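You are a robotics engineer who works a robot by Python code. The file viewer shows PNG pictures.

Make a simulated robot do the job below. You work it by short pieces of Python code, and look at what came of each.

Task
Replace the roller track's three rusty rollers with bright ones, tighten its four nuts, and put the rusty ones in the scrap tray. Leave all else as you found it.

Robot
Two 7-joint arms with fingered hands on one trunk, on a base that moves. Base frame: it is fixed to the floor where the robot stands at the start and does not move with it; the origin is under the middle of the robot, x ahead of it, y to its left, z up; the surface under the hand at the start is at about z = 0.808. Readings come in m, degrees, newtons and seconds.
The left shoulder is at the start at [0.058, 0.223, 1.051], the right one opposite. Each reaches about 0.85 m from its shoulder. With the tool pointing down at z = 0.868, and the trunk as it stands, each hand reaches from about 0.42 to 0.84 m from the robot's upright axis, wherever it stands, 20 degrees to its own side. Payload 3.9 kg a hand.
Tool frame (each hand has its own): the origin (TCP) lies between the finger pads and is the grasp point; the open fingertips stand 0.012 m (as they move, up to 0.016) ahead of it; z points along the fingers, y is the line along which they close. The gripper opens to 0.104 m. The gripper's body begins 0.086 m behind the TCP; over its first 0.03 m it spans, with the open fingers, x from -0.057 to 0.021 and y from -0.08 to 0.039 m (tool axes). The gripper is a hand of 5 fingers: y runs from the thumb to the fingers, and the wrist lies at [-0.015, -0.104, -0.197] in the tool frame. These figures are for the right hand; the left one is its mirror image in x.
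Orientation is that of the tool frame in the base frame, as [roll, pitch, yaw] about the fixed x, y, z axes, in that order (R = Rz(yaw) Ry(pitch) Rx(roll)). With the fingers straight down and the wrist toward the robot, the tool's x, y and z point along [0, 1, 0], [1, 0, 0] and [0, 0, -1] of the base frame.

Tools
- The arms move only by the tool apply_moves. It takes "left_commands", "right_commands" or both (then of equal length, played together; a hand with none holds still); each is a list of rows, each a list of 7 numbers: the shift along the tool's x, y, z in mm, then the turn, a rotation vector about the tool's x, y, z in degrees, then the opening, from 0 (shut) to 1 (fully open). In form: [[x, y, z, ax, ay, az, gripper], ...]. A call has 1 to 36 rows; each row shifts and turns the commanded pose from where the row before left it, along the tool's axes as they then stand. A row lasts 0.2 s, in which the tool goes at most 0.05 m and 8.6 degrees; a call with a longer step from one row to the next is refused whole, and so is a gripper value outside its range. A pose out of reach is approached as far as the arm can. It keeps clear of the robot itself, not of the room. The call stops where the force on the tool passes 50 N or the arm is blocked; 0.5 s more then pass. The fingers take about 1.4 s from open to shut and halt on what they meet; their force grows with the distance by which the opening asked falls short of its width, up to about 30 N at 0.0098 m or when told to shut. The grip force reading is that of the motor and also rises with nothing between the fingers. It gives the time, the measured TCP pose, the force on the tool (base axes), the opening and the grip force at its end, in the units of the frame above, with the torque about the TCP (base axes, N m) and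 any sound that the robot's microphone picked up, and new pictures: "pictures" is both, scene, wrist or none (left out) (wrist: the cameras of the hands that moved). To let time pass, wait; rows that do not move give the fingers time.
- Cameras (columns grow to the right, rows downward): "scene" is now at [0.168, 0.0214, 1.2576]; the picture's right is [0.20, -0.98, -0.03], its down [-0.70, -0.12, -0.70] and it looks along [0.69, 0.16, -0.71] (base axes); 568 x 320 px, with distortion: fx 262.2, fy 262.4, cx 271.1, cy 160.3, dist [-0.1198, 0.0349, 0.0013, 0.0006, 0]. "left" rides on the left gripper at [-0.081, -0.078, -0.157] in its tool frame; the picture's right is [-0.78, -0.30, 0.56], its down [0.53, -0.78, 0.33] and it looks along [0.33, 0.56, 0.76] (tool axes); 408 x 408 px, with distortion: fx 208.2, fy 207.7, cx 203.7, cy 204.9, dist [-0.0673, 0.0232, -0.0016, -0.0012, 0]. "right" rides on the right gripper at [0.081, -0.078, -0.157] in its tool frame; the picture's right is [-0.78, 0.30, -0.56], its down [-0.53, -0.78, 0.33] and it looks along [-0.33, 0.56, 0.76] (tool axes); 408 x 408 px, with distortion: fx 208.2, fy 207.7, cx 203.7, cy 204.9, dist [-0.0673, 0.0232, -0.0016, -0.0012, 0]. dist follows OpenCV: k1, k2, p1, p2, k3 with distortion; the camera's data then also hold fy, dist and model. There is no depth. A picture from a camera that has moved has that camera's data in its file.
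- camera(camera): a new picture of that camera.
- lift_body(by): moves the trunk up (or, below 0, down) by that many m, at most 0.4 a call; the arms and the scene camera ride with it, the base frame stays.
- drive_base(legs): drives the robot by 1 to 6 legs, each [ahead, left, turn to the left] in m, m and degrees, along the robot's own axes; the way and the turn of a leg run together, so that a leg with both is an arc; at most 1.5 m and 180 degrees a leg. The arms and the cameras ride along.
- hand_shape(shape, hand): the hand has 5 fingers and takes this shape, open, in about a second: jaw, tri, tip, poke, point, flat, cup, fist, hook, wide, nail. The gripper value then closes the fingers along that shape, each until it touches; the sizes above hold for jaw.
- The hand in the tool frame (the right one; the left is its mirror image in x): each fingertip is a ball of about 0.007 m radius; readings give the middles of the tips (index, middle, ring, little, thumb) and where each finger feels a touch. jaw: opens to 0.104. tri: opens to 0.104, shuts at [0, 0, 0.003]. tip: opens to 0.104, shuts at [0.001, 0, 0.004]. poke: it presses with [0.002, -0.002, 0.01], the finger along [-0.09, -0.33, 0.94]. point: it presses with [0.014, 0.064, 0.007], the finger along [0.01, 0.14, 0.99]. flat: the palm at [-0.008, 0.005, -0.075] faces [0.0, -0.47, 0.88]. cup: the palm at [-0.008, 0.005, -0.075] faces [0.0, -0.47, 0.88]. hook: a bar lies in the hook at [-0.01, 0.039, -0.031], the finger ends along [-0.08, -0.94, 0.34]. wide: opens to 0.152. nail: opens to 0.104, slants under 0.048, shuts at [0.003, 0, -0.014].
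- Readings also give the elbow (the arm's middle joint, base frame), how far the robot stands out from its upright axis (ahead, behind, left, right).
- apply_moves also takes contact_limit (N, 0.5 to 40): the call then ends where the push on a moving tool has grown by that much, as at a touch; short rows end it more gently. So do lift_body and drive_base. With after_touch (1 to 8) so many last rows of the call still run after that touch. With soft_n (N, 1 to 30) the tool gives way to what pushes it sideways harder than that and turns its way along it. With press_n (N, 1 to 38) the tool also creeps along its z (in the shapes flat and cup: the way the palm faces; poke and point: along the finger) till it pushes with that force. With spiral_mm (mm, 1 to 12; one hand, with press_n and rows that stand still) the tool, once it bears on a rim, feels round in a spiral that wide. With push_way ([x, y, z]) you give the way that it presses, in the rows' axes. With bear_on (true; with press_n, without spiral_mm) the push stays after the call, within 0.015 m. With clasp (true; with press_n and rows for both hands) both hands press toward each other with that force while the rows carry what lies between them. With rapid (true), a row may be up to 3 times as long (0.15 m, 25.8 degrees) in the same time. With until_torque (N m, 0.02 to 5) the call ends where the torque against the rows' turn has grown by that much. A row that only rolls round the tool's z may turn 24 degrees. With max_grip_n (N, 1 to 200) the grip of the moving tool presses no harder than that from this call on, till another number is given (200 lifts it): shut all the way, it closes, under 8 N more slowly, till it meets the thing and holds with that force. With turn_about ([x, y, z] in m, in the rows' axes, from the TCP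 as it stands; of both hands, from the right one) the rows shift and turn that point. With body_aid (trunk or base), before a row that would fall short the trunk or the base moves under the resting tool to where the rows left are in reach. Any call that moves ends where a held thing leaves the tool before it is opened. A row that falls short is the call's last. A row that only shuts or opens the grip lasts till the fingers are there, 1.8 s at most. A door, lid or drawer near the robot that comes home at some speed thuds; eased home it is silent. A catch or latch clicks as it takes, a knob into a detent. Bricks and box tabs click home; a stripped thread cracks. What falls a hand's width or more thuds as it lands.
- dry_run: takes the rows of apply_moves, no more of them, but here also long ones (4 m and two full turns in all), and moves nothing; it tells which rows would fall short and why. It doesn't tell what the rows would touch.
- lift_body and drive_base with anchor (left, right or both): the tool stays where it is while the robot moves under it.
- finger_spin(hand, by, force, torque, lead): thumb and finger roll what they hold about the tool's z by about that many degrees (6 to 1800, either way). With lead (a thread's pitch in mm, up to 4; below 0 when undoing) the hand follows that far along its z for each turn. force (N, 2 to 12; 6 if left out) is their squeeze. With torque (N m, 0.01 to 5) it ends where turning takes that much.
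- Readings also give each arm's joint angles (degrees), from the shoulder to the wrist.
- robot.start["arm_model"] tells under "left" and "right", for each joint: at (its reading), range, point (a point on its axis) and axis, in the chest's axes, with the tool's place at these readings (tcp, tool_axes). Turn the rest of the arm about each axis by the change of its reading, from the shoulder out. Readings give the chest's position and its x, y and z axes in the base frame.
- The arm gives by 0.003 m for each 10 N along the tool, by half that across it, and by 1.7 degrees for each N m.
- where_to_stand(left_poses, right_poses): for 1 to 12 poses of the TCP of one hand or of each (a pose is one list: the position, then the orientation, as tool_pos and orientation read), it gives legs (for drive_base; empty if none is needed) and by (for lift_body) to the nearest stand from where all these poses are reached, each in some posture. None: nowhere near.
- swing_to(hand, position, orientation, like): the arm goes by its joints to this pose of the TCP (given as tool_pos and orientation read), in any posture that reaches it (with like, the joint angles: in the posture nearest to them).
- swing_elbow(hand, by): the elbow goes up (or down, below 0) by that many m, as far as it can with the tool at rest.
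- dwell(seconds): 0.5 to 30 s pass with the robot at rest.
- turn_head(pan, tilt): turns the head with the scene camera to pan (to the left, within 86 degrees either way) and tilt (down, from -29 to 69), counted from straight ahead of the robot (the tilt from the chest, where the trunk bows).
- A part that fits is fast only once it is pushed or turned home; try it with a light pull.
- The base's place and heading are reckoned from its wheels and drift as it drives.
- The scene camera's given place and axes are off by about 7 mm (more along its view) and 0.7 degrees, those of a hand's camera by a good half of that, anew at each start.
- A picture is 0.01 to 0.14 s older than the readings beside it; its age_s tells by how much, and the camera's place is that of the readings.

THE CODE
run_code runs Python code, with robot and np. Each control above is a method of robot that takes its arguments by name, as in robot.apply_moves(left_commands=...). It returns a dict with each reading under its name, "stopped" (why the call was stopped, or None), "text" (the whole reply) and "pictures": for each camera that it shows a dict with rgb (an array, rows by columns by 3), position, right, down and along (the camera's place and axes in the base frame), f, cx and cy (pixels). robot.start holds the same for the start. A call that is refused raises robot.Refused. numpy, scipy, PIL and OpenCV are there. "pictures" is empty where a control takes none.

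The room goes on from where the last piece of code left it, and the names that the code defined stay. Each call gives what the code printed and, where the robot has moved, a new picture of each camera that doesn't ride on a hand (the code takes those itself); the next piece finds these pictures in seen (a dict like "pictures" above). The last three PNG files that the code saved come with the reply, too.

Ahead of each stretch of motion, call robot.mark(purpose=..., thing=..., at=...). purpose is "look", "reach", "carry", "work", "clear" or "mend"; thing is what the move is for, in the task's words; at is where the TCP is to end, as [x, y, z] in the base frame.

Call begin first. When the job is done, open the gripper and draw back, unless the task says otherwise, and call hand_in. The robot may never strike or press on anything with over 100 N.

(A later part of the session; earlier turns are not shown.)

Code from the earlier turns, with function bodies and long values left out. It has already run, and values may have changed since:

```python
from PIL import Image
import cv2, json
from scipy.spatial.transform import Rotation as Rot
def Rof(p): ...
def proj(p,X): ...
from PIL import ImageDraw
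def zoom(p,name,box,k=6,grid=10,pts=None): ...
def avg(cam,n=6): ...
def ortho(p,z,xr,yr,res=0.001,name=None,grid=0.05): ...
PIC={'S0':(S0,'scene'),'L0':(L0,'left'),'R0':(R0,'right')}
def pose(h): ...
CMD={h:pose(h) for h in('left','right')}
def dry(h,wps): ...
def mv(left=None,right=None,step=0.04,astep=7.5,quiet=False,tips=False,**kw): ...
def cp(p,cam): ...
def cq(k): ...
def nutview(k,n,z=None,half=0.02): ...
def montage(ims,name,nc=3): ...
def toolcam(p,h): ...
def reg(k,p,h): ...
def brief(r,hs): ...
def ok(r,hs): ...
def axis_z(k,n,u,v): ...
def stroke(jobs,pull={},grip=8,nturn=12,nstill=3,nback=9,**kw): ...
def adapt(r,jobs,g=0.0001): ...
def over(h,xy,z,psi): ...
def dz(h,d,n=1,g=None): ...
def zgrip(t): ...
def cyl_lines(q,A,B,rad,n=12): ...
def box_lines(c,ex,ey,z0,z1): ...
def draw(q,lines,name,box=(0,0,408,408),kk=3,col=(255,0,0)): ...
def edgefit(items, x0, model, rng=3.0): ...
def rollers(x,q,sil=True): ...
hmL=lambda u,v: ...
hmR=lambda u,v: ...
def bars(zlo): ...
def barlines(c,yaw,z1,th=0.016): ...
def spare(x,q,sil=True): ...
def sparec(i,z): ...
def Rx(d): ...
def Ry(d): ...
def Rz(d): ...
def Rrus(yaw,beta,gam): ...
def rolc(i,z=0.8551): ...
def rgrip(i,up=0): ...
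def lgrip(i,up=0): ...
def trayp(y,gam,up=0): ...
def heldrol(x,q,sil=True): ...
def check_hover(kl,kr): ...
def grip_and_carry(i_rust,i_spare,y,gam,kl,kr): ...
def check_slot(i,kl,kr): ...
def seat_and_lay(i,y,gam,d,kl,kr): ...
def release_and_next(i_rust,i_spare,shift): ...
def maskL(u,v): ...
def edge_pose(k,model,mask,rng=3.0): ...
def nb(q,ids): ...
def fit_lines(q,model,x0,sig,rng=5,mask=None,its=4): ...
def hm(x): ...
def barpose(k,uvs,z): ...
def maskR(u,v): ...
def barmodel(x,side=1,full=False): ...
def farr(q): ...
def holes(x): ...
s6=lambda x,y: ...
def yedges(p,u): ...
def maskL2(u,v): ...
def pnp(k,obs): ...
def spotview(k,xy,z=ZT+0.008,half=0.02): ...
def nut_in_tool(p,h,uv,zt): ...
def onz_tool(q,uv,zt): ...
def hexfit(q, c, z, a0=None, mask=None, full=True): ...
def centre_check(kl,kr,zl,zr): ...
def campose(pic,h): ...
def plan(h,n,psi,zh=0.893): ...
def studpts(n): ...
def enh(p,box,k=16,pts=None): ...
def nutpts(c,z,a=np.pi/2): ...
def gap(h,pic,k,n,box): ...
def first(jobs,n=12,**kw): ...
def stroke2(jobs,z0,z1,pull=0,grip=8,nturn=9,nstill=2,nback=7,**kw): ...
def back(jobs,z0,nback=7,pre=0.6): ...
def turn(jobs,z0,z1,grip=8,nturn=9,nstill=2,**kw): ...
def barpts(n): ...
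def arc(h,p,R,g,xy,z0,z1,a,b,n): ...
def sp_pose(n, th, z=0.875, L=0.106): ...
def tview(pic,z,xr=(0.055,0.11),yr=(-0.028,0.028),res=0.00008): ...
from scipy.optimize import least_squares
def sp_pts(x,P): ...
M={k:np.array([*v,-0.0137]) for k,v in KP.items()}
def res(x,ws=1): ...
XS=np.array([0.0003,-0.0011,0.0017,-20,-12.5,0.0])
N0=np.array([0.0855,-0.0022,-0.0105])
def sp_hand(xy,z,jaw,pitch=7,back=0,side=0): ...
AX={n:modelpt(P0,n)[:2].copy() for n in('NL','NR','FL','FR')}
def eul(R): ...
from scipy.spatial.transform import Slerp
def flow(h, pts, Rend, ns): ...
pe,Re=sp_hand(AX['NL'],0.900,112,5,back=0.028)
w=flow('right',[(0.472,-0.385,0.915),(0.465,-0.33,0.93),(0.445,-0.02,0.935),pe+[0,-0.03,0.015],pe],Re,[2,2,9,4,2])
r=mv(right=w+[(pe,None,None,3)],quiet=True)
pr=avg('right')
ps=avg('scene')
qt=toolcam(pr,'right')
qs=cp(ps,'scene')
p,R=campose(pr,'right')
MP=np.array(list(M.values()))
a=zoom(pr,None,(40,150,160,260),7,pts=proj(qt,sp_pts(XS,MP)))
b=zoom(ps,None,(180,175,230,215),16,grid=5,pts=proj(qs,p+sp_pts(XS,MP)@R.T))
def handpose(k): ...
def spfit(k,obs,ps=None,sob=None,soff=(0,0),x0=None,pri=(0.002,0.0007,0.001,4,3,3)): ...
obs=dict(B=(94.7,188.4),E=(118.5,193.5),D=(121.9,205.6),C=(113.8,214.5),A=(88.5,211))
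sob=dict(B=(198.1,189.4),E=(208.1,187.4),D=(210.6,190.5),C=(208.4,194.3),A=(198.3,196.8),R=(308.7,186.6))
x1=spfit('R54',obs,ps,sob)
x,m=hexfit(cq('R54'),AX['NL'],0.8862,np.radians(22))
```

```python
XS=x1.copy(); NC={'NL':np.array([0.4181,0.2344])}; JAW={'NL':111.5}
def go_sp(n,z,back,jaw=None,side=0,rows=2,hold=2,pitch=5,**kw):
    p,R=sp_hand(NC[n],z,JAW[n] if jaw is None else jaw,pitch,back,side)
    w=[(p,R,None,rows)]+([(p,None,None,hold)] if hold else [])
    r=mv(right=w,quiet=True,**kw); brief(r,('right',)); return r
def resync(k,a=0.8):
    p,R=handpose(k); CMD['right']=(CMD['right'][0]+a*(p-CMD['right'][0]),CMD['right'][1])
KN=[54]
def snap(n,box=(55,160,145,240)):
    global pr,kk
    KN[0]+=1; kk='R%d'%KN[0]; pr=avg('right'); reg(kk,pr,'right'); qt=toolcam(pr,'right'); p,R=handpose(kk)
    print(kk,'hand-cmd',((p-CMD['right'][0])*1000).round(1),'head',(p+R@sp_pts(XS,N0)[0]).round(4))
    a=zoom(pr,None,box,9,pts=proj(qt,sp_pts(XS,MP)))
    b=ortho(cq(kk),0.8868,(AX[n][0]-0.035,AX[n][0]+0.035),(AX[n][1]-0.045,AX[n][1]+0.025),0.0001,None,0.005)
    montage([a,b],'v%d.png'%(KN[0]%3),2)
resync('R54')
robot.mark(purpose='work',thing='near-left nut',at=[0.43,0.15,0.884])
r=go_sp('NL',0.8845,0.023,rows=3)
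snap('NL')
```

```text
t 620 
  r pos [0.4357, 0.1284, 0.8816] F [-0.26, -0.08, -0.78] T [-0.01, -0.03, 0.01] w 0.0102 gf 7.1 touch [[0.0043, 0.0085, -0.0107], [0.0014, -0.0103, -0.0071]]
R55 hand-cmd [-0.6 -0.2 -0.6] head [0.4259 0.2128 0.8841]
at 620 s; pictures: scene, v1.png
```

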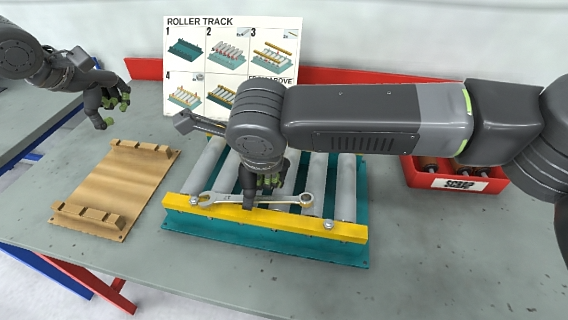

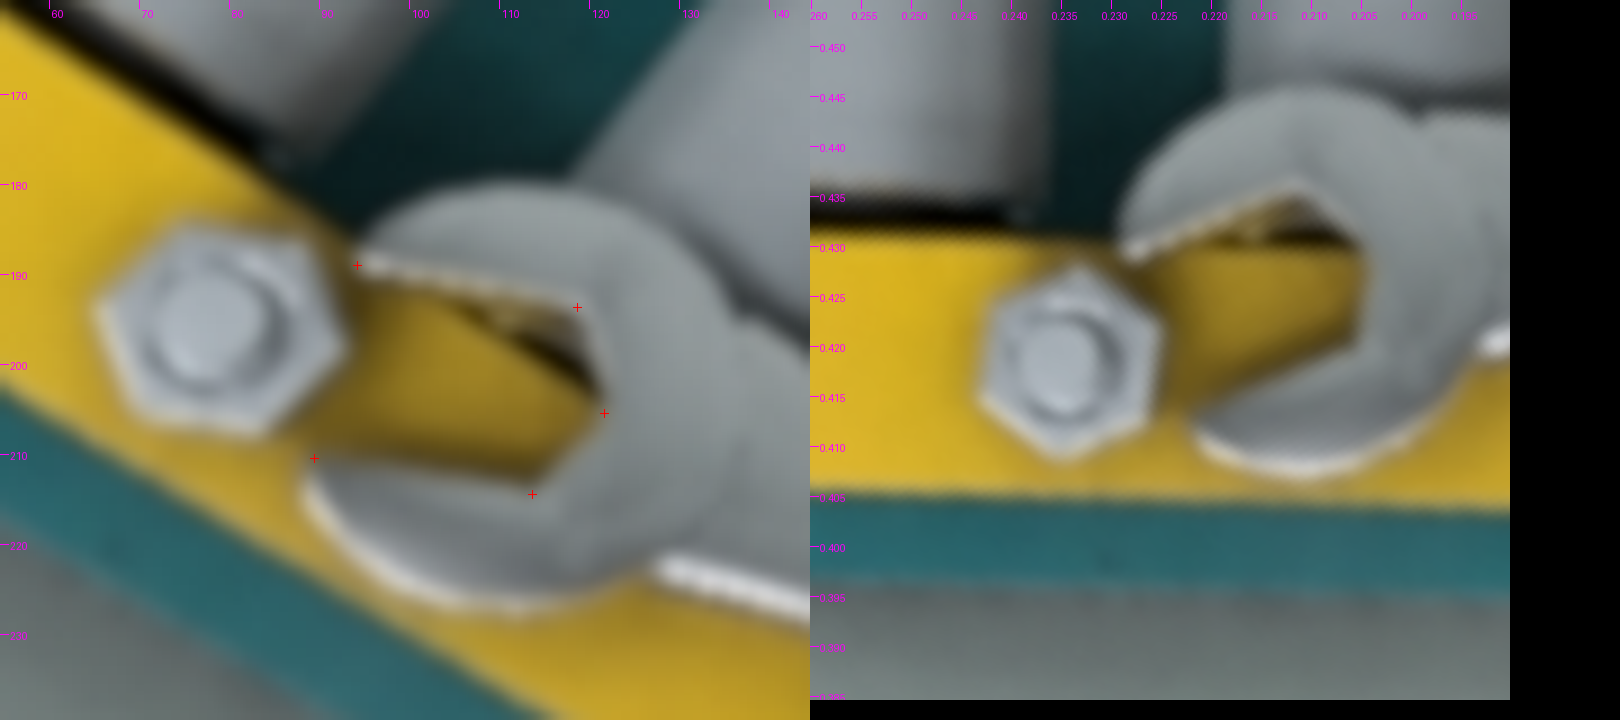

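```python
r=go_sp('NL',0.8843,0.0,rows=6,hold=0,contact_limit=2.5); print(r['right_contact_force'])
snap('NL',(70,160,160,240))
```

```text
t 621 stopped in row 3 (right hand): the force on the tool changed by as much as was asked; the commanded pose now lies on the row's line, as far along as the tool got
  r pos [0.4355, 0.132, 0.8812] F None T [0.03, 0.02, -0.02] w 0.0103 gf 6.4 touch [[0.0033, 0.0081, -0.0103], [-0.0004, -0.0092, -0.0069]]
[1.3, -0.1, -1.3]
R56 hand-cmd [-0.7  0.9  0.7] head [0.4252 0.2173 0.8846]
at 621 s; pictures: scene, v2.png
```

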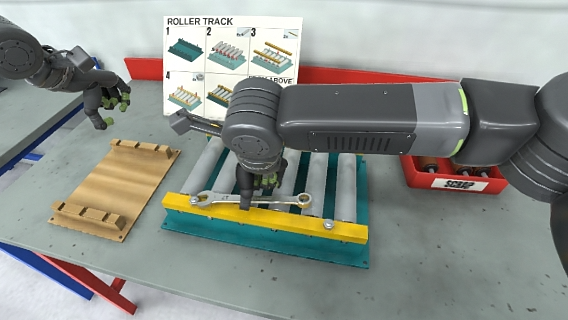

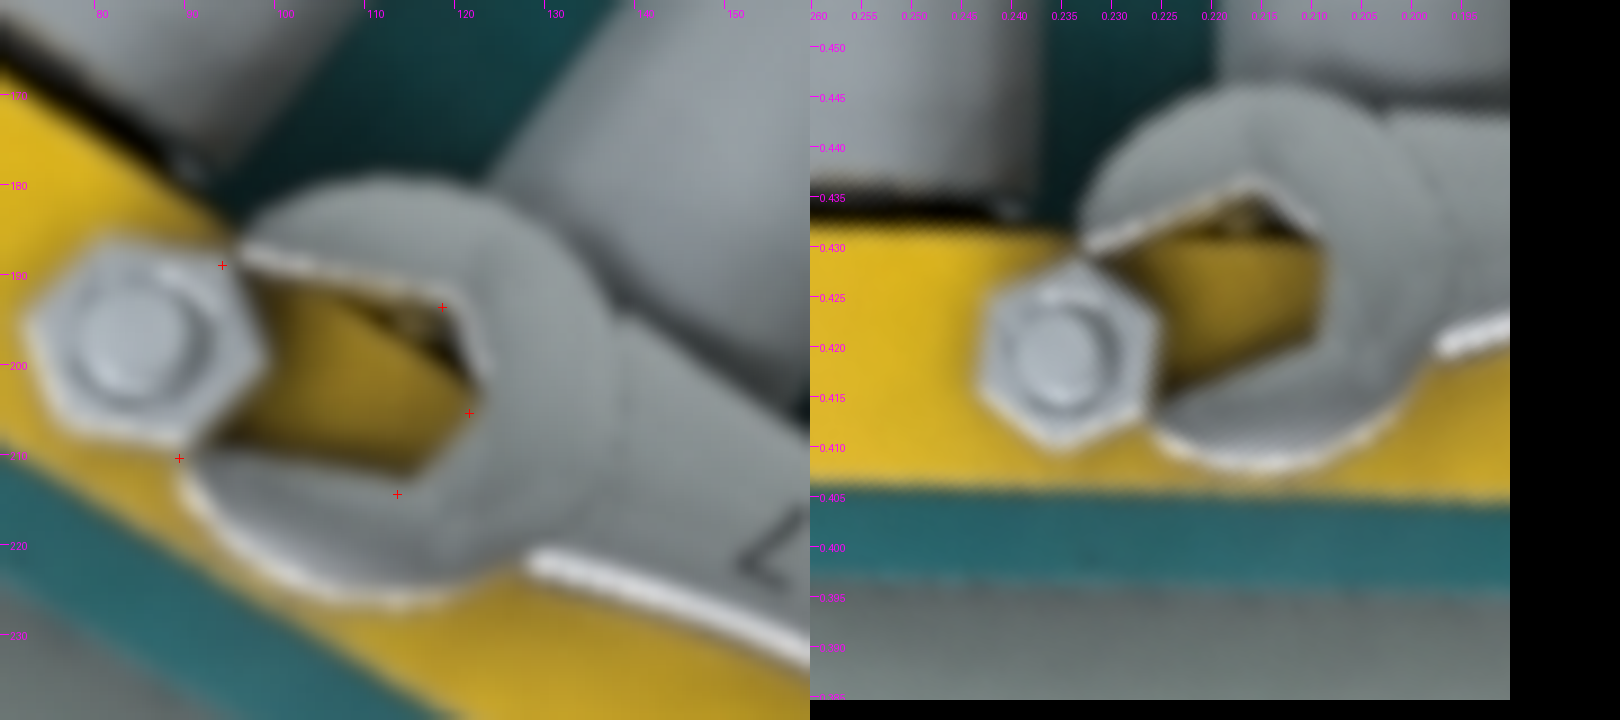

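```python
q=cq(kk); print(q['position'])
def jview(k,n,jaw,z=0.8866,c=None,res=0.00005,f=0.014,b=0.036,w=0.022):
    q=cq(k); c=NC[n] if c is None else c; u=np.array([np.cos(np.radians(jaw)),np.sin(np.radians(jaw))]); v=np.array([-u[1],u[0]])
    S,T=np.meshgrid(np.arange(f,-b,-res),np.arange(w,-w,-res),indexing='ij'); P=np.concatenate([c+S[...,None]*u+T[...,None]*v,np.full(S.shape+(1,),z)],-1)
    uv=proj(q,P.reshape(-1,3)).reshape(S.shape+(2,)).astype(np.float32)
    im=Image.fromarray(cv2.remap(q['rgb'],uv[...,0],uv[...,1],cv2.INTER_CUBIC)); d=ImageDraw.Draw(im)
    for t in(-0.0085,0,0.0085):
        for s in np.arange(0,im.height,24): d.line([((w-t)/res,s),((w-t)/res,s+4)],fill=(255,0,0))
    for s in np.arange(0.01,-b,-0.005): d.text((2,(f-s)/res-5),'%d'%round(s*1000),fill=(255,0,255))
    return im
x,m=hexfit(q,AX['NL'],0.8862,np.radians(22)); print(x[:2],np.degrees(x[2]))
montage([jview('R55','NL',111.5,c=np.array([0.4185,0.2343])),jview(kk,'NL',111.5,c=x[:2])],'a.png',2)
ps=avg('scene'); zoom(ps,'b.png',(182,183,222,213),24,grid=5)
```

```text
[0.4115 0.1943 1.0648]
n 39 med 0.78
[0.419  0.2343] 22.021330315941956
at 621 s; pictures: a.png, b.png
```

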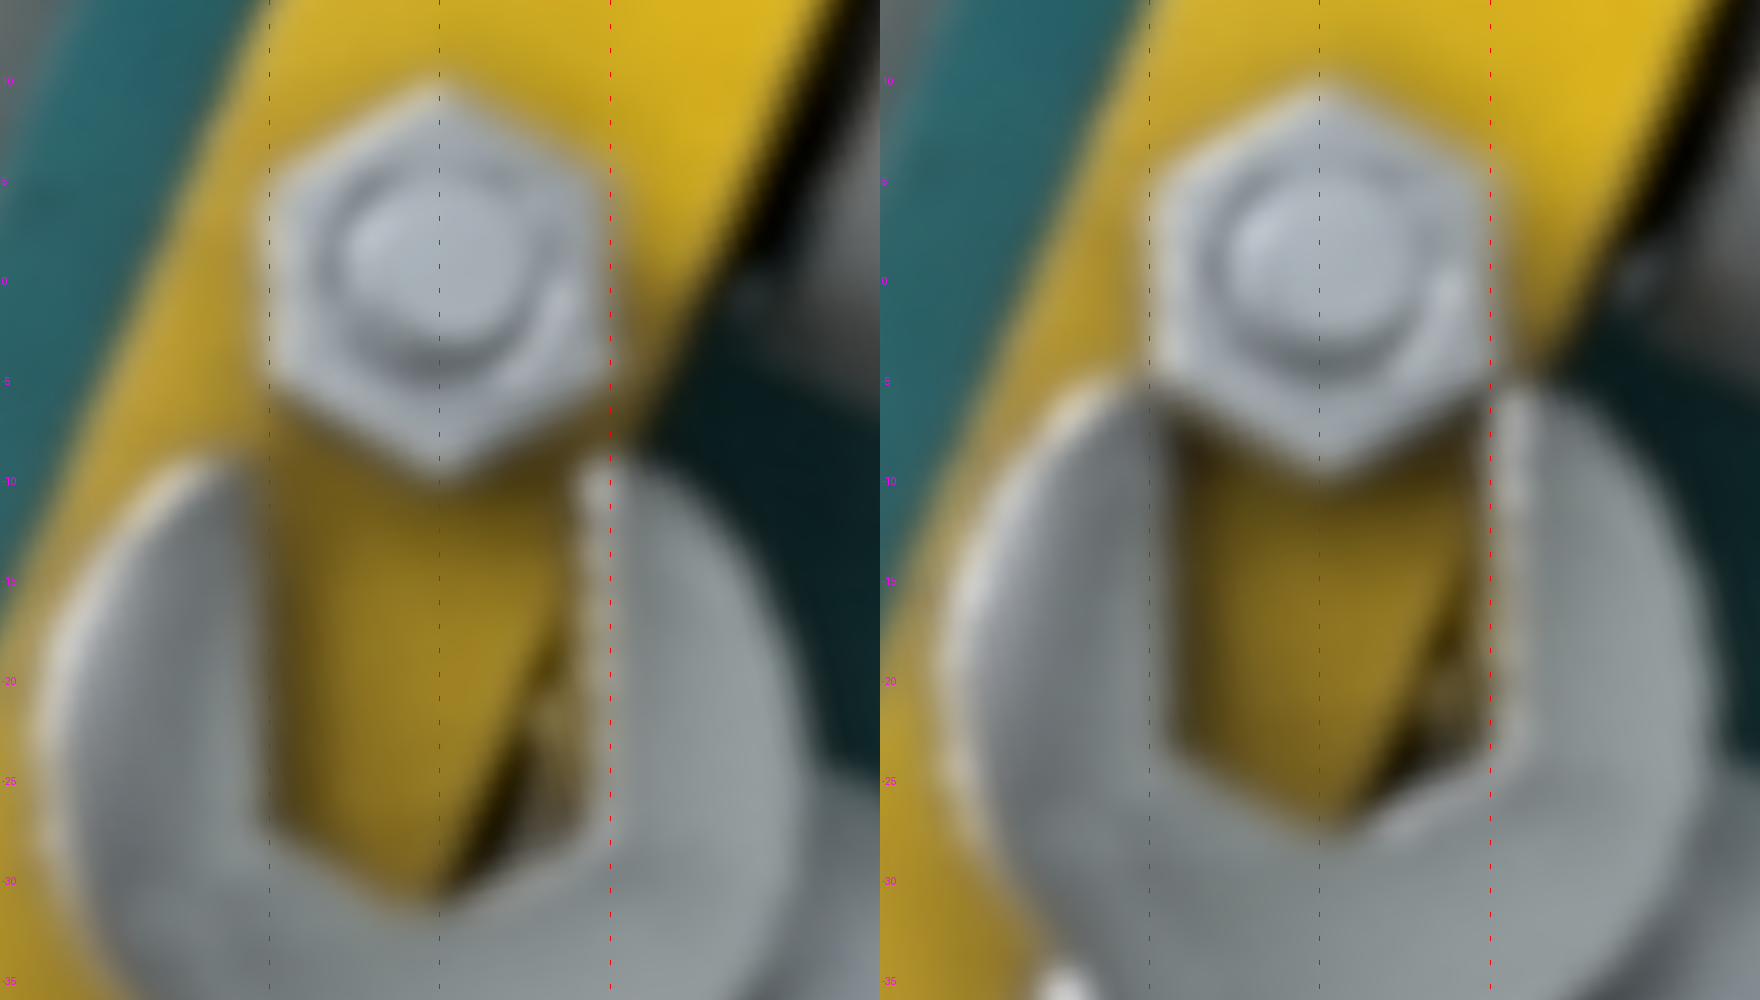

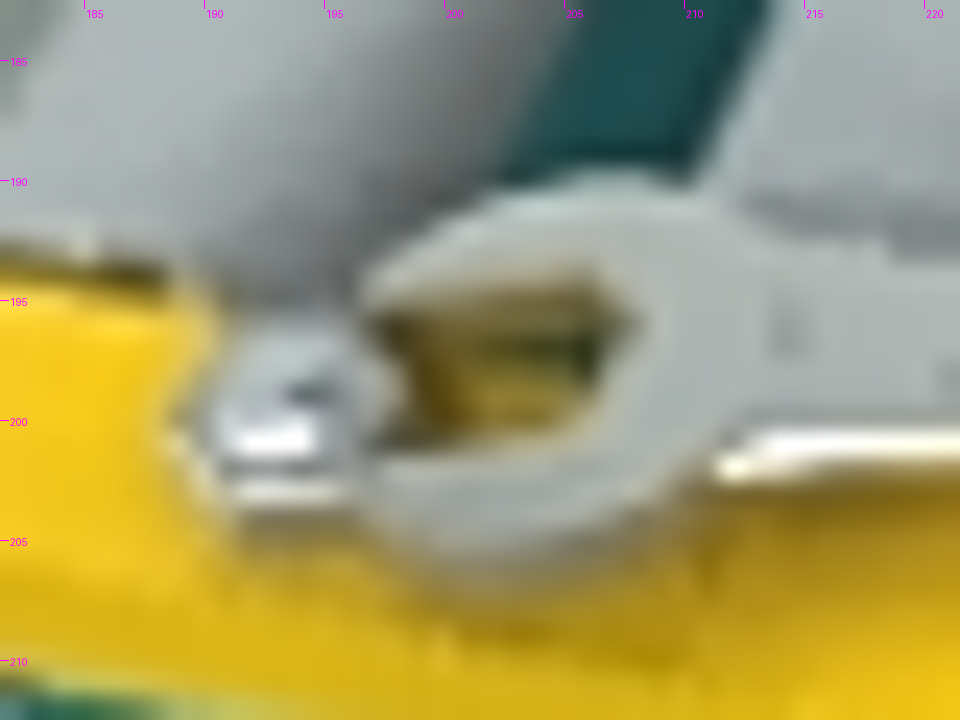

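```python
def outline(z=-0.0137):
    c=np.array([0.0835,-0.0018]); return np.array([[c[0]+0.0195*np.cos(t),c[1]+0.0195*np.sin(t),z] for t in np.radians(np.r_[np.linspace(35,130,7),np.linspace(-130,-60,6)])])
obs=dict(B=(96.3,186.6),E=(120.2,191.7),D=(123.6,203.7),C=(115.4,213.0),A=(90.2,209.3))
sob=dict(B=(196.8,195.2),E=(206.3,193.3),D=(208.5,196),C=(206,200.6),A=(196.9,202.2))
x1=spfit(kk,obs,ps,sob,pri=(0.002,0.001,0.001,10,4,4))
p,R=handpose(kk); qs=cp(ps,'scene'); ims=[]
for ro in(-28,-18,-8):
    x=x1.copy(); x[3]=ro; x[:3]+=sp_pts(x1,[0.0855,-0.0022,-0.0137])[0]-sp_pts(x,[0.0855,-0.0022,-0.0137])[0]
    P=np.vstack([outline(),MP]); ims.append(zoom(ps,None,(190,184,220,212),18,grid=5,pts=proj(qs,p+sp_pts(x,P)@R.T)))
for ro in(-28,-18,-8):
    x=x1.copy(); x[3]=ro; x[:3]+=sp_pts(x1,[0.0855,-0.0022,-0.0137])[0]-sp_pts(x,[0.0855,-0.0022,-0.0137])[0]
    ims.append(zoom(pr,None,(84,172,144,232),9,pts=proj(toolcam(pr,'right'),sp_pts(x,np.vstack([outline(),MP])))))
montage(ims,'a.png',3)
```

```text
fit [ 0.4 -0.6  1.2] [-19.6 -11.8  -1.2] res 1.9 head [0.427  0.217  0.8846] jaw 110.7 pitch 4.7 roll 1.3
at 621 s; pictures: a.png
```

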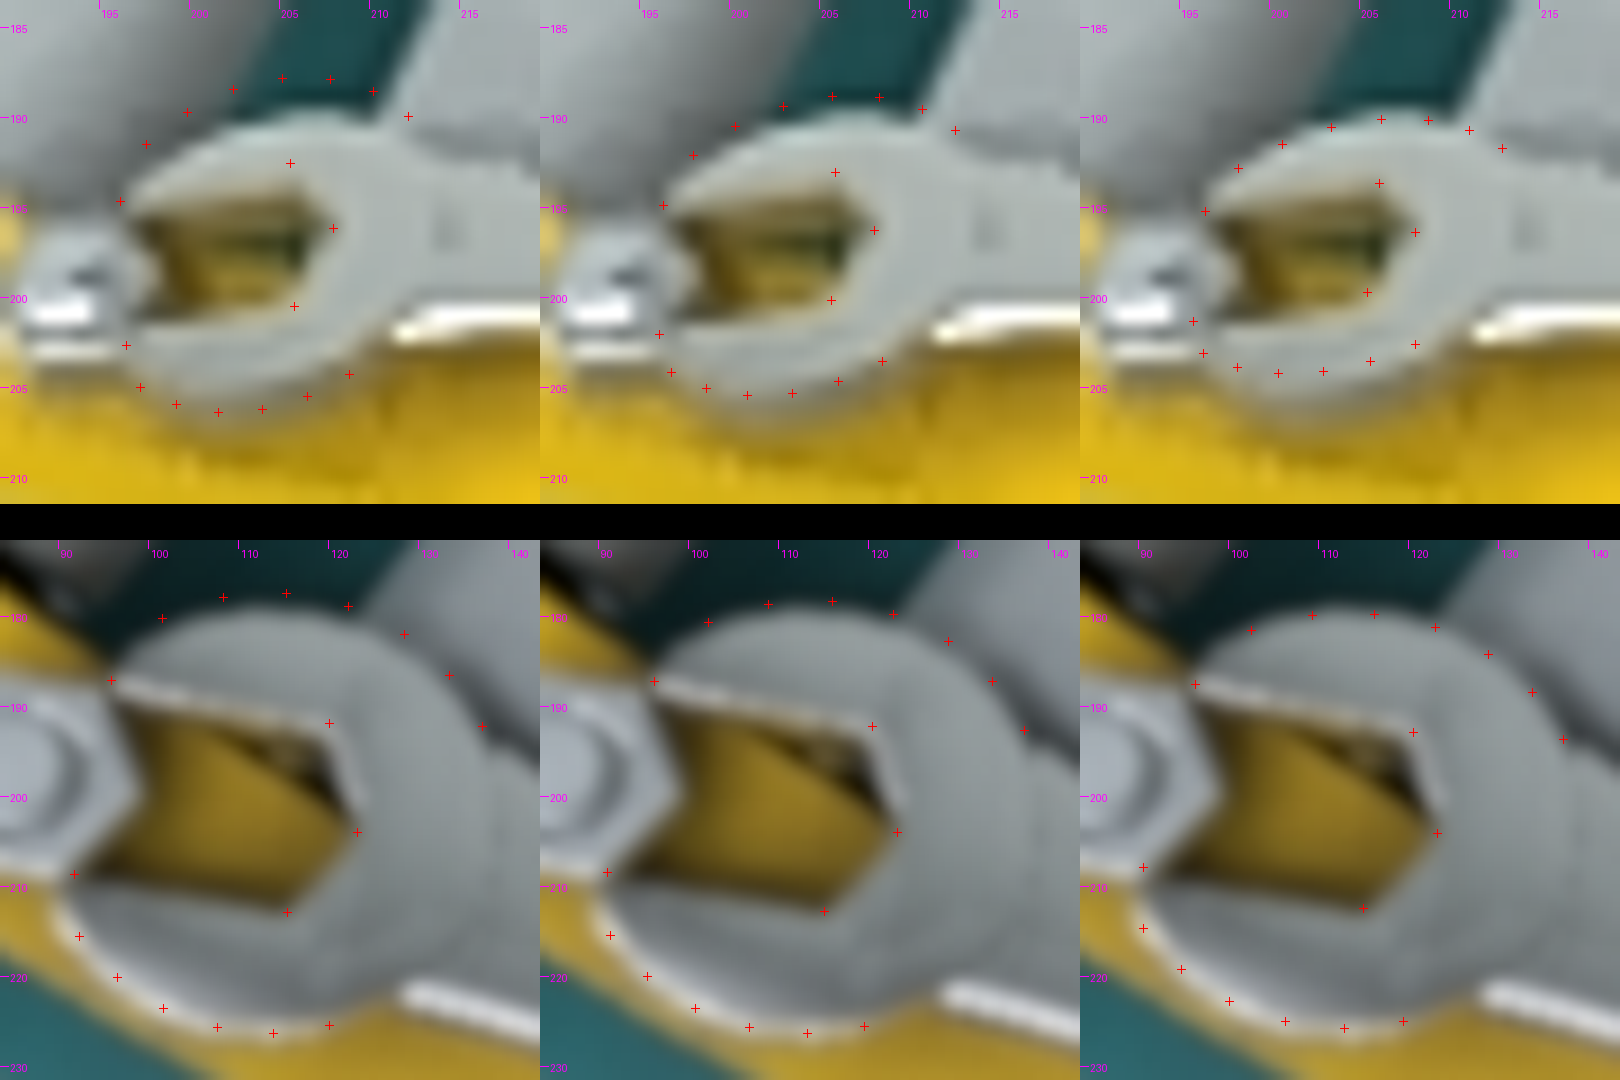

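```python
def setroll(x,ro):
    y=x.copy(); y[3]=ro; y[:3]+=sp_pts(x,[0.0855,-0.0022,-0.0137])[0]-sp_pts(y,[0.0855,-0.0022,-0.0137])[0]; return y
XS=setroll(x1,-14.5); NC['NL']=np.array([0.419,0.2343]); JAW['NL']=111.8
resync(kk,1.0)
p1,R1=sp_hand(NC['NL'],0.8842,JAW['NL'],5,0.0195); p2,R2=sp_hand(NC['NL'],0.8840,JAW['NL'],5,0.0)
r=mv(right=[(p1,R1,None,2),(p2,R2,None,6)],contact_limit=3,quiet=True); brief(r,('right',)); print(r['right_contact_force'])
snap('NL',(70,160,160,240))
x,m=hexfit(cq(kk),AX['NL'],0.8862,np.radians(22)); print(x[:2],np.degrees(x[2])); jview(kk,'NL',111.8,c=x[:2],f=0.02,b=0.03,res=0.00007).save('a.png')
```

```text
t 622 stopped in row 4 (right hand): the force on the tool changed by as much as was asked; the commanded pose now lies on the row's line, as far along as the tool got
  r pos [0.4357, 0.1328, 0.8827] F None T [0.01, -0.01, -0.03] w 0.0103 gf 7.1 touch [[0.0046, 0.008, -0.0099], [0.0003, -0.0092, -0.0076]]
[-0.1, -1.0, -0.9]
R57 hand-cmd [-0.4  0.3 -0.1] head [0.425  0.2169 0.8846]
n 37 med 0.94
[0.4187 0.2345] 21.079206986832844
at 622 s; pictures: scene, v0.png, a.png
```

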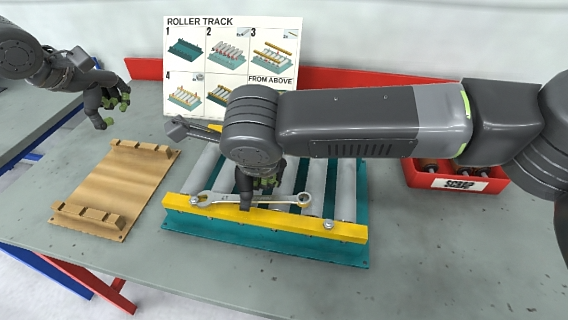

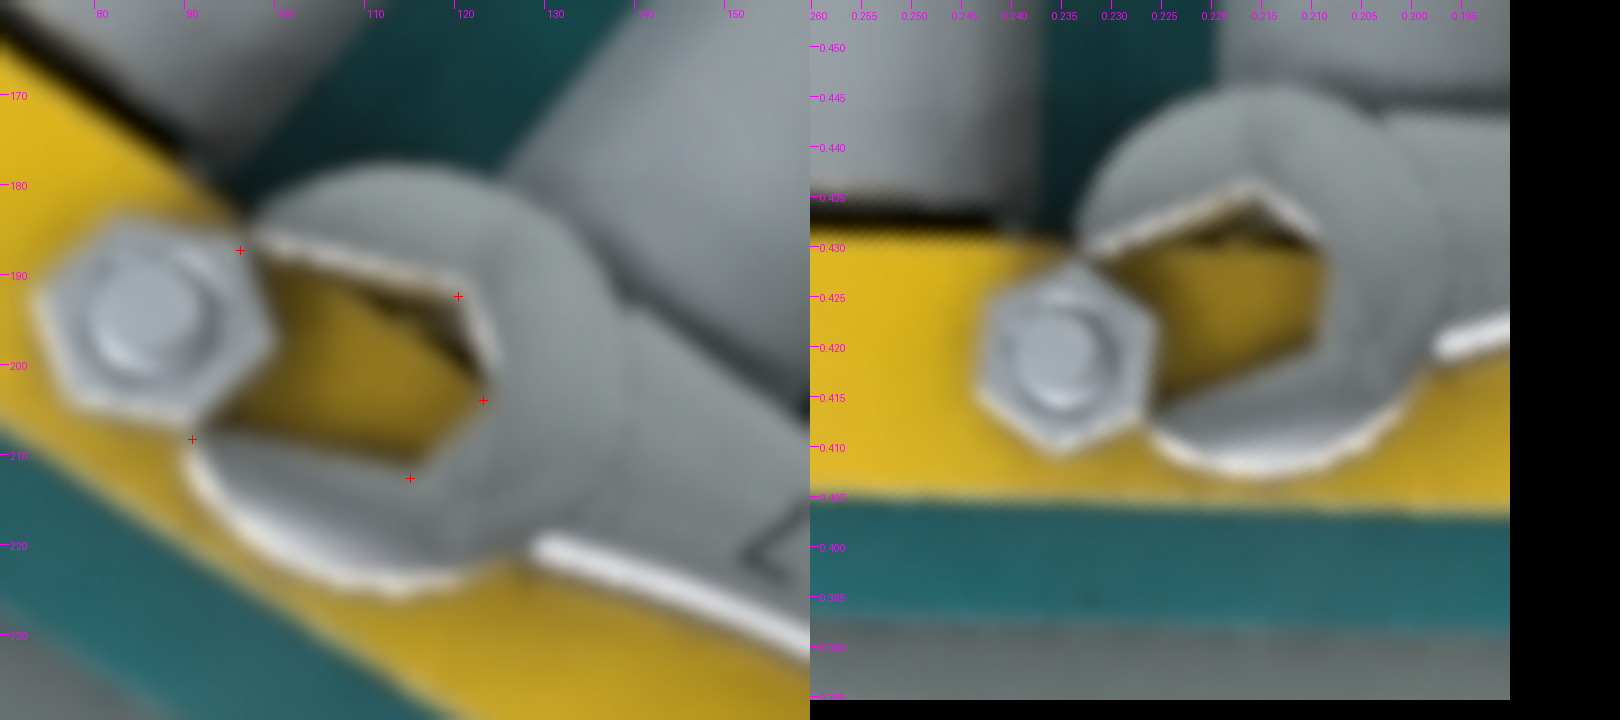

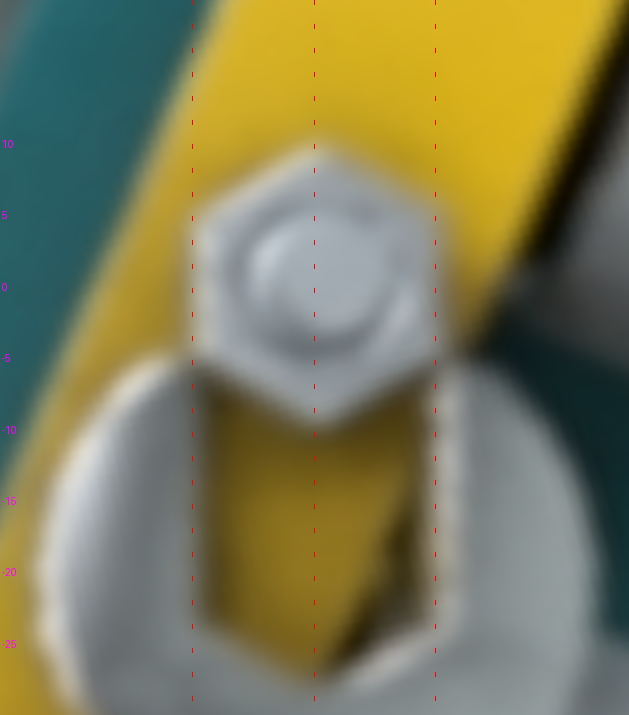

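```python
obs=dict(B=(97.6,184.8),E=(121.5,190.8),D=(124.6,202.8),C=(116.1,211.6),A=(91.2,207.2))
x2=spfit(kk,obs,pri=(0.002,0.001,0.0007,1,1,4)); XS=x2
NC['NL']=np.array([0.4187,0.2345]); JAW['NL']=111.5; resync(kk,1.0)
def tipw(n,a,t,d,z=0.884,pitch=5):
    j=JAW[n]; u=np.array([np.cos(np.radians(j)),np.sin(np.radians(j))]); v=np.array([-u[1],u[0]])
    return sp_hand(NC[n]+u*a/1000+v*t/1000,z,j+d,pitch,back=0.0133)
def enter(n,z=0.884,pre=True,lim=4):
    seq=([(-7.5,-1.2,8,2)] if pre else [])+[(-4.6,-1.2,8,2),(-4.4,1.8,7,2),(-1,1.5,2,2),(5,0.8,0.5,2),(13.0,0.2,0,3)]
    w=[(*tipw(n,a,t,d,z),None,k) for a,t,d,k in seq]
    r=mv(right=w,contact_limit=lim,quiet=True); brief(r,('right',)); print(r['right_contact_force']); return r
r=enter('NL')
snap('NL',(70,160,160,240))
jview(kk,'NL',111.5,f=0.02,b=0.03,res=0.00007).save('a.png')
```

```text
fit [ 0.  -0.8  1.1] [-14.7 -10.7  -0.8] res 1.4 head [0.4261 0.2168 0.8863] jaw 111.0 pitch 4.2 roll -0.1
t 624 stopped in row 7 (right hand): the force on the tool changed by as much as was asked; the commanded pose now lies on the row's line, as far along as the tool got
  r pos [0.4493, 0.1354, 0.8815] F None T [0.02, 0.01, 0.01] w 0.0110 gf 7.1 touch [[0.0023, 0.0073, -0.0114], [0.0015, -0.0102, -0.0073]]
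[-0.6, 0.2, -1.6]
R58 hand-cmd [-0.3  0.8  0.4] head [0.4285 0.218  0.8843]
at 624 s; pictures: scene, v1.png, a.png
```

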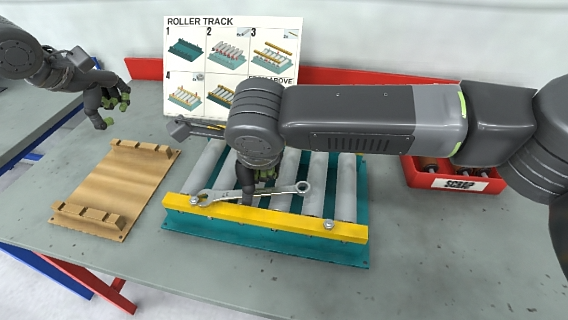

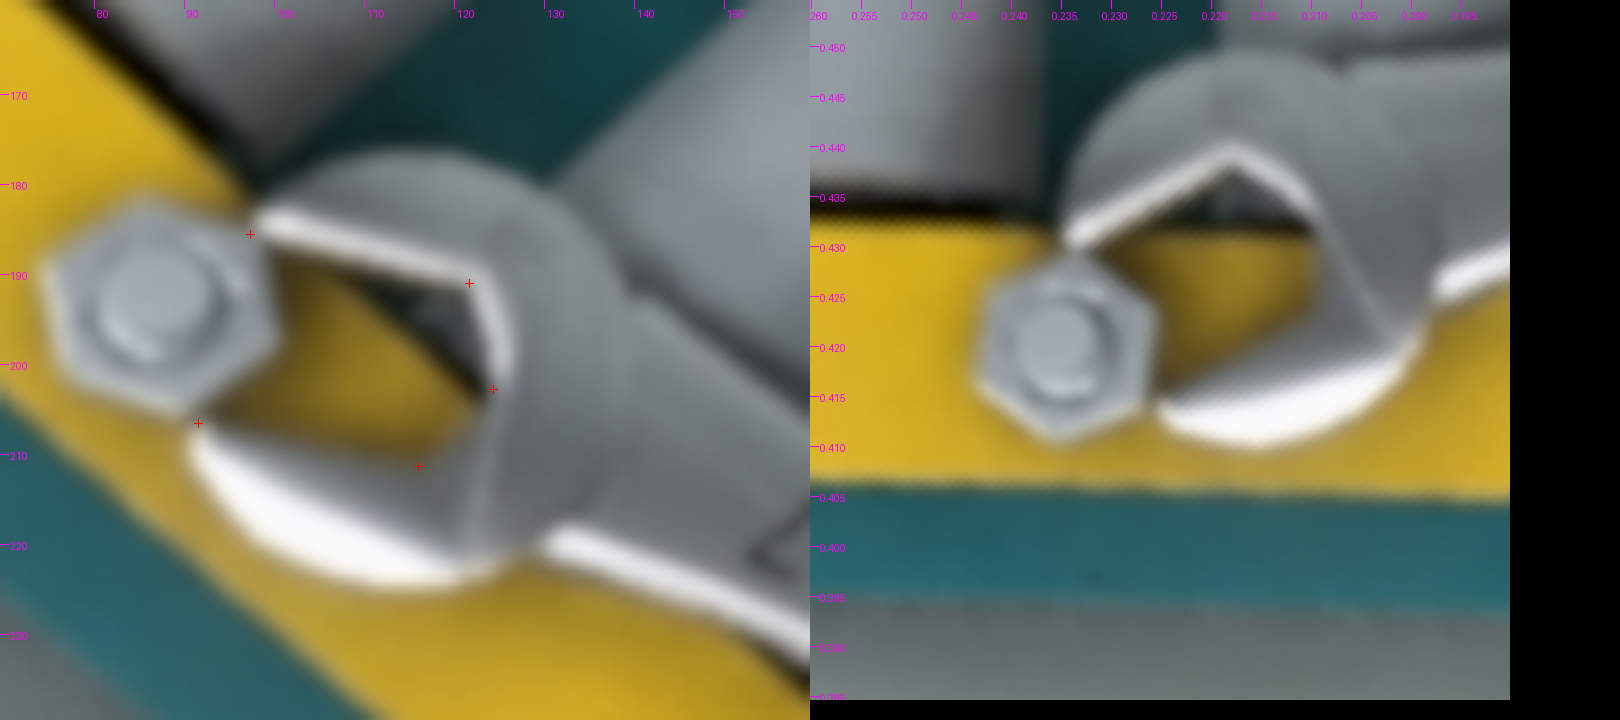

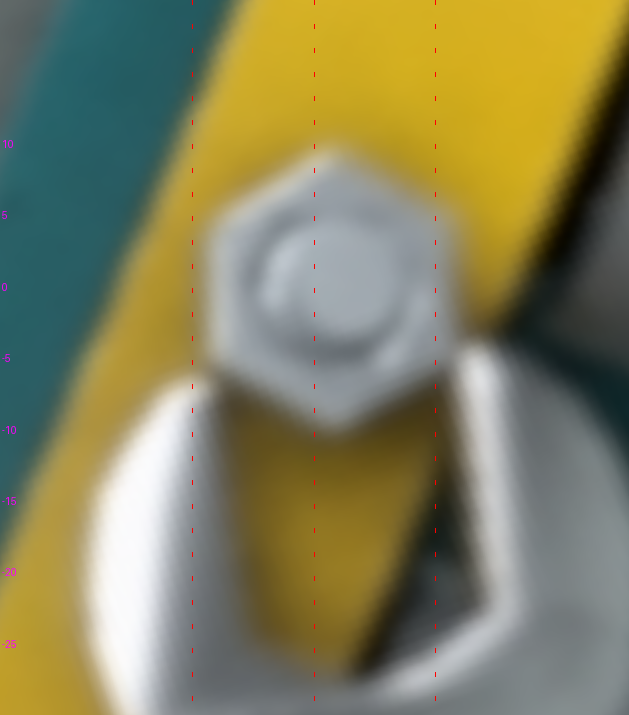

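```python
ps=avg('scene'); qs=cp(ps,'scene')
obs=dict(B=(98.2,182.4),E=(123.0,188.8),D=(126.6,201.8),C=(117,211.3),A=(91.2,207.4))
x3=spfit(kk,obs,pri=(0.002,0.001,0.0007,8,3,4)); p,R=handpose(kk); ims=[]
for ro in(-20,-10,0):
    x=setroll(x3,ro); P=np.vstack([outline(),MP]); ims.append(zoom(ps,None,(186,182,220,212),16,grid=5,pts=proj(qs,p+sp_pts(x,P)@R.T)))
montage(ims,'a.png',3)
zoom(ps,'b.png',(180,165,330,220),9,pts=proj(qs,p+sp_pts(x3,np.vstack([MP,[[-0.1005,-0.002,-0.017]]]))@R.T))
zoom(pr,'c.png',(70,150,260,290),7)
```

```text
fit [-1.2 -0.4  0.7] [-20.2  -4.4  -2.9] res 2.9 head [0.4284 0.217  0.8938] jaw 119.1 pitch -1.6 roll 5.9
at 624 s; pictures: a.png, b.png, c.png
```

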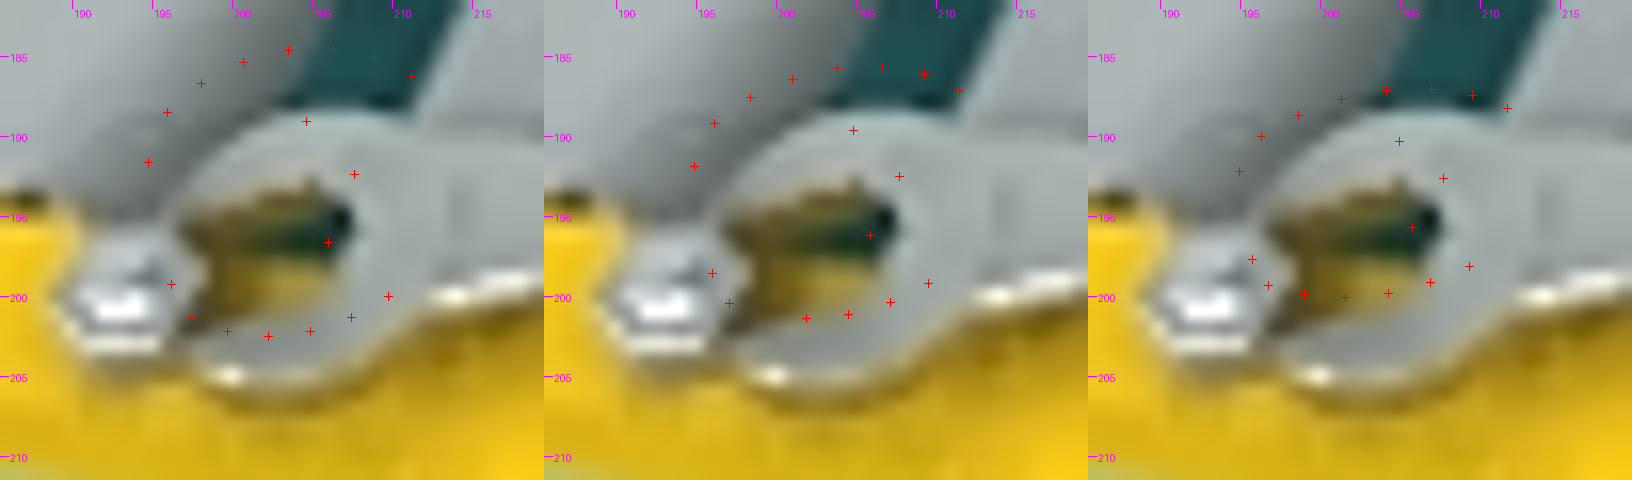

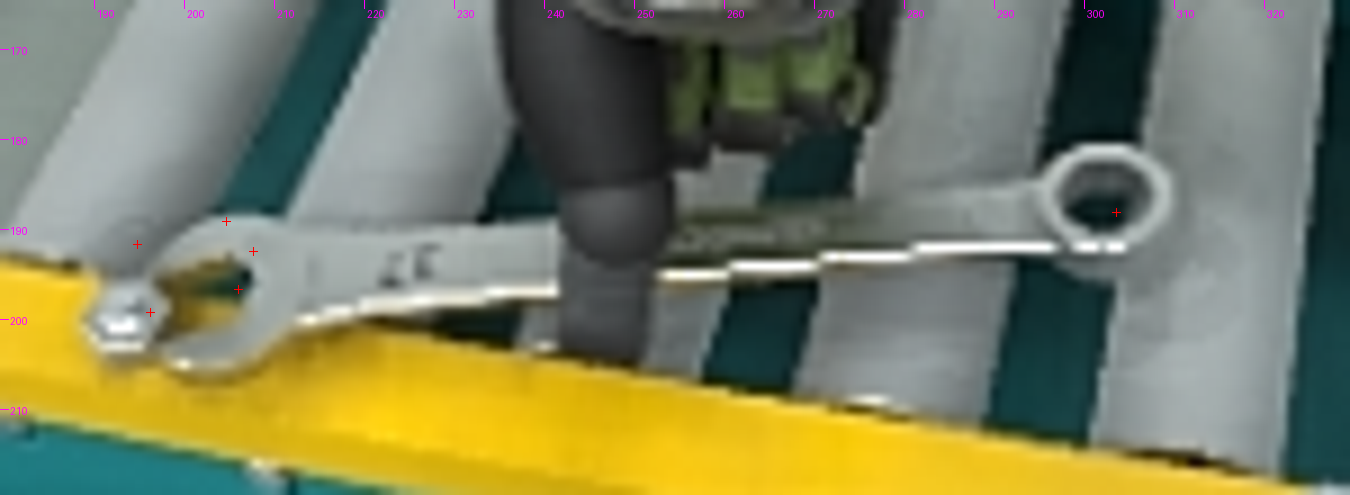

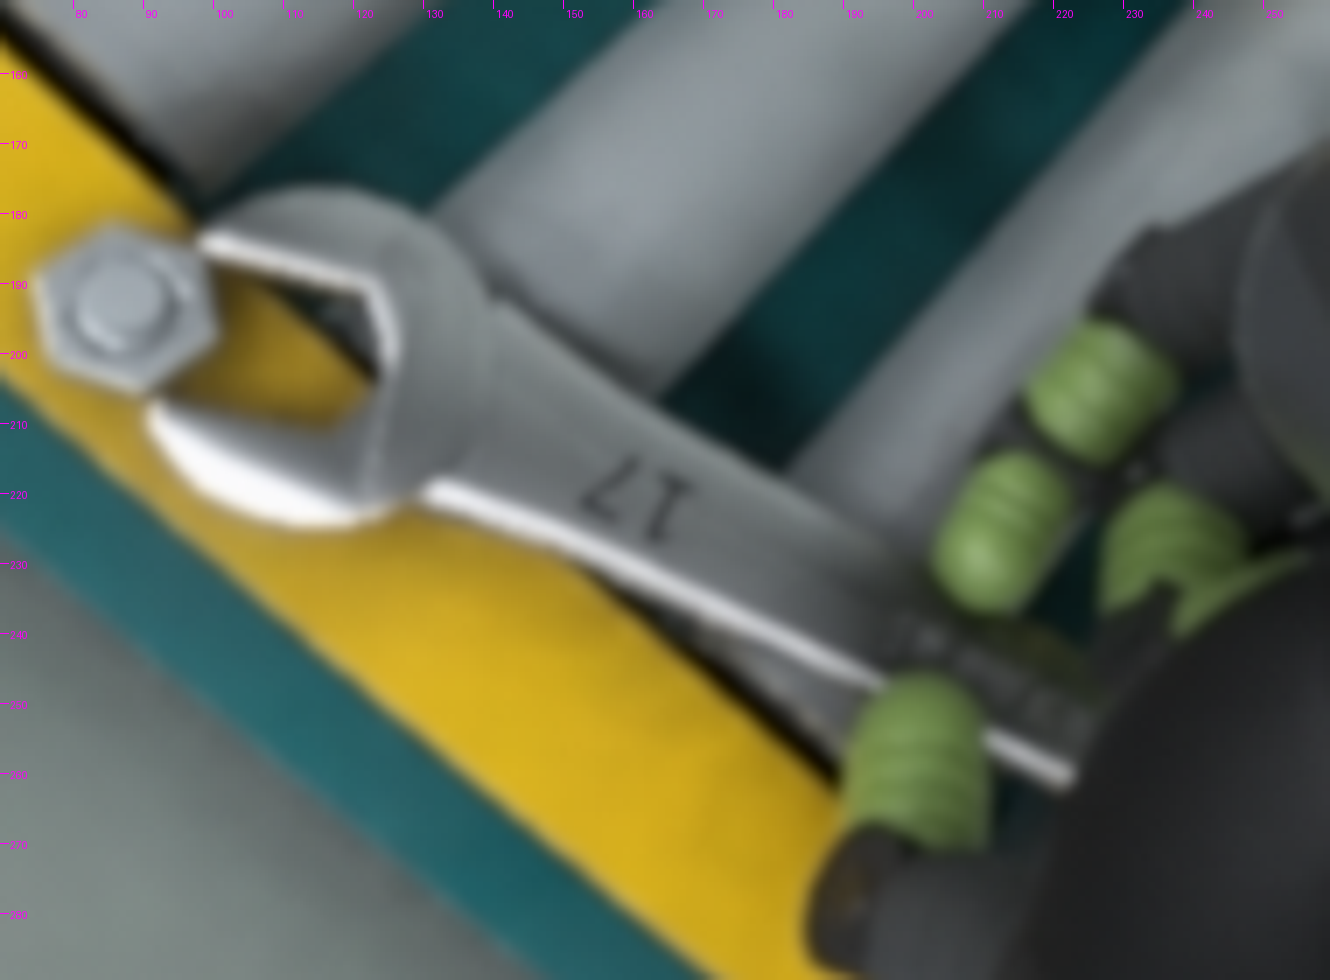

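```python
ps=avg('scene',10); qs=cp(ps,'scene'); p,R=handpose(kk)
sob=dict(B=(196.3,195.0),E=(205.0,192.3),D=(207.8,194.6),C=(206.2,200),A=(197.3,202.8),R=(302.4,185.3))
x3=spfit(kk,obs,ps,sob,pri=(0.003,0.001,0.001,10,5,4))
def ringpts(r,z=-0.017): return np.array([[-0.1005+r*np.cos(t),-0.002+r*np.sin(t),z] for t in np.linspace(0,2*np.pi,17)[:-1]])
def ringcmp(x,k,ps,rolls,c=None):
    p,R=handpose(k); qs=cp(ps,'scene'); ims=[]
    for ro in rolls:
        y=x.copy(); y[3]=ro; uv=proj(qs,p+sp_pts(y,np.vstack([ringpts(0.0118)]))@R.T)
        if c is not None: uv+=np.array(c)-uv.mean(0)
        u0,v0=np.round(uv.mean(0)).astype(int); ims.append(zoom(ps,None,(u0-11,v0-10,u0+11,v0+12),20,grid=5,pts=uv))
    return ims
montage(ringcmp(x3,kk,ps,(-10,-17,-24,-31),(302.4,185.5)),'a.png',4)
```

```text
fit [-0.3 -0.2  1.1] [-22.1  -9.8  -0.6] res 3.6 head [0.4297 0.2181 0.885 ] jaw 118.3 pitch 4.2 roll 7.5
at 624 s; pictures: a.png
```

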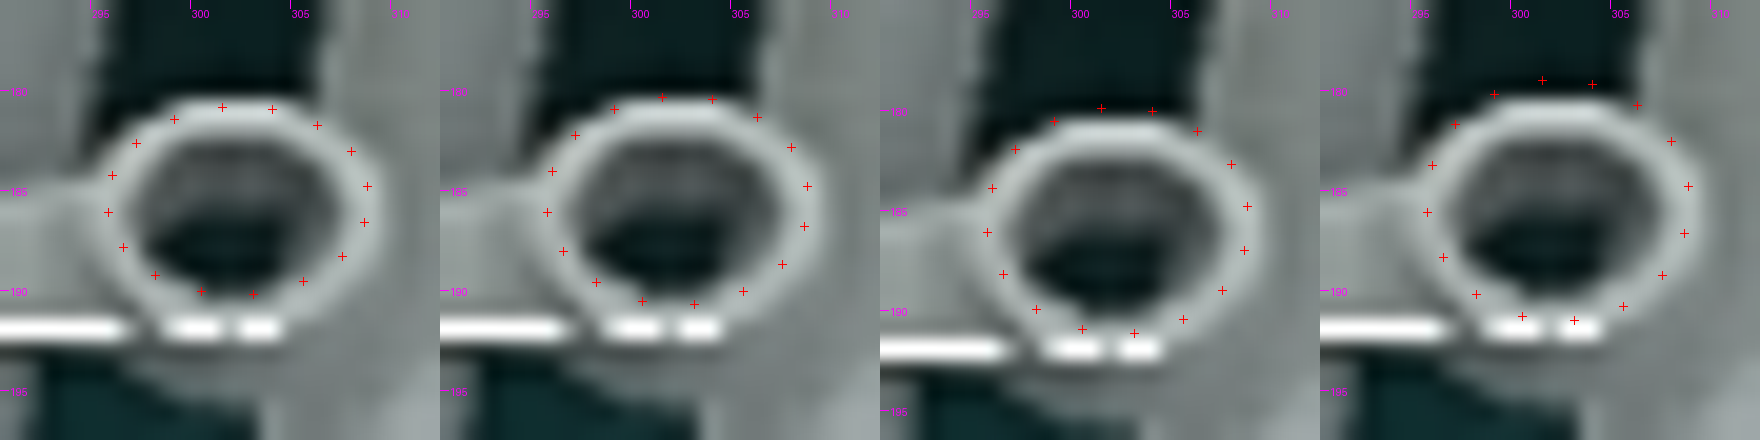

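```python
XS=setroll(x3,-17); resync(kk,1.0)
x,m=hexfit(cq(kk),AX['NL'],0.8862,np.radians(22)); NC['NL']=x[:2].copy(); print(x[:2],np.degrees(x[2]))
def tipr(n,a,t,d,z,ro,pitch=5):
    global XS
    X=XS; XS=setroll(X,X[3]+ro); o=tipw(n,a,t,d,z,pitch); XS=X; return o
r=mv(right=[(*tipr('NL',-6.5,0,5,0.886,0),None,1),(*tipr('NL',-5.8,0,4,0.887,0),None,1),(*tipr('NL',-5.2,1.2,4,0.887,0),None,1)],quiet=True)
R=CMD['right'][1]; way=R.T@np.array([np.cos(np.radians(111.5)),np.sin(np.radians(111.5)),0])
w=[(*tipr('NL',-5.2,t,d,0.887,ro),None,k) for t,d,ro,k in((1.2,3,-6,3),(1.0,2,6,6),(0.3,0,0,3))]
r=mv(right=w+[(w[-1][0],None,None,2)],press_n=2,push_way=[float(v) for v in way],quiet=True); brief(r,('right',))
snap('NL',(70,160,160,240))
jview(kk,'NL',111.5,f=0.02,b=0.03,res=0.00007).save('a.png')
```

```text
n 37 med 0.91
[0.4197 0.2346] 23.98411151307037
t 628 
  r pos [0.4344, 0.1381, 0.8845] F [0.03, -0.58, -1.13] T [-0.01, -0.02, -0.04] w 0.0113 gf 6.8 touch [[0.0028, 0.0075, -0.0116], [0.0008, -0.0088, -0.0071]]
R59 hand-cmd [-0.5  0.6 -0.3] head [0.4253 0.2224 0.8863]
at 628 s; pictures: scene, v2.png, a.png
```

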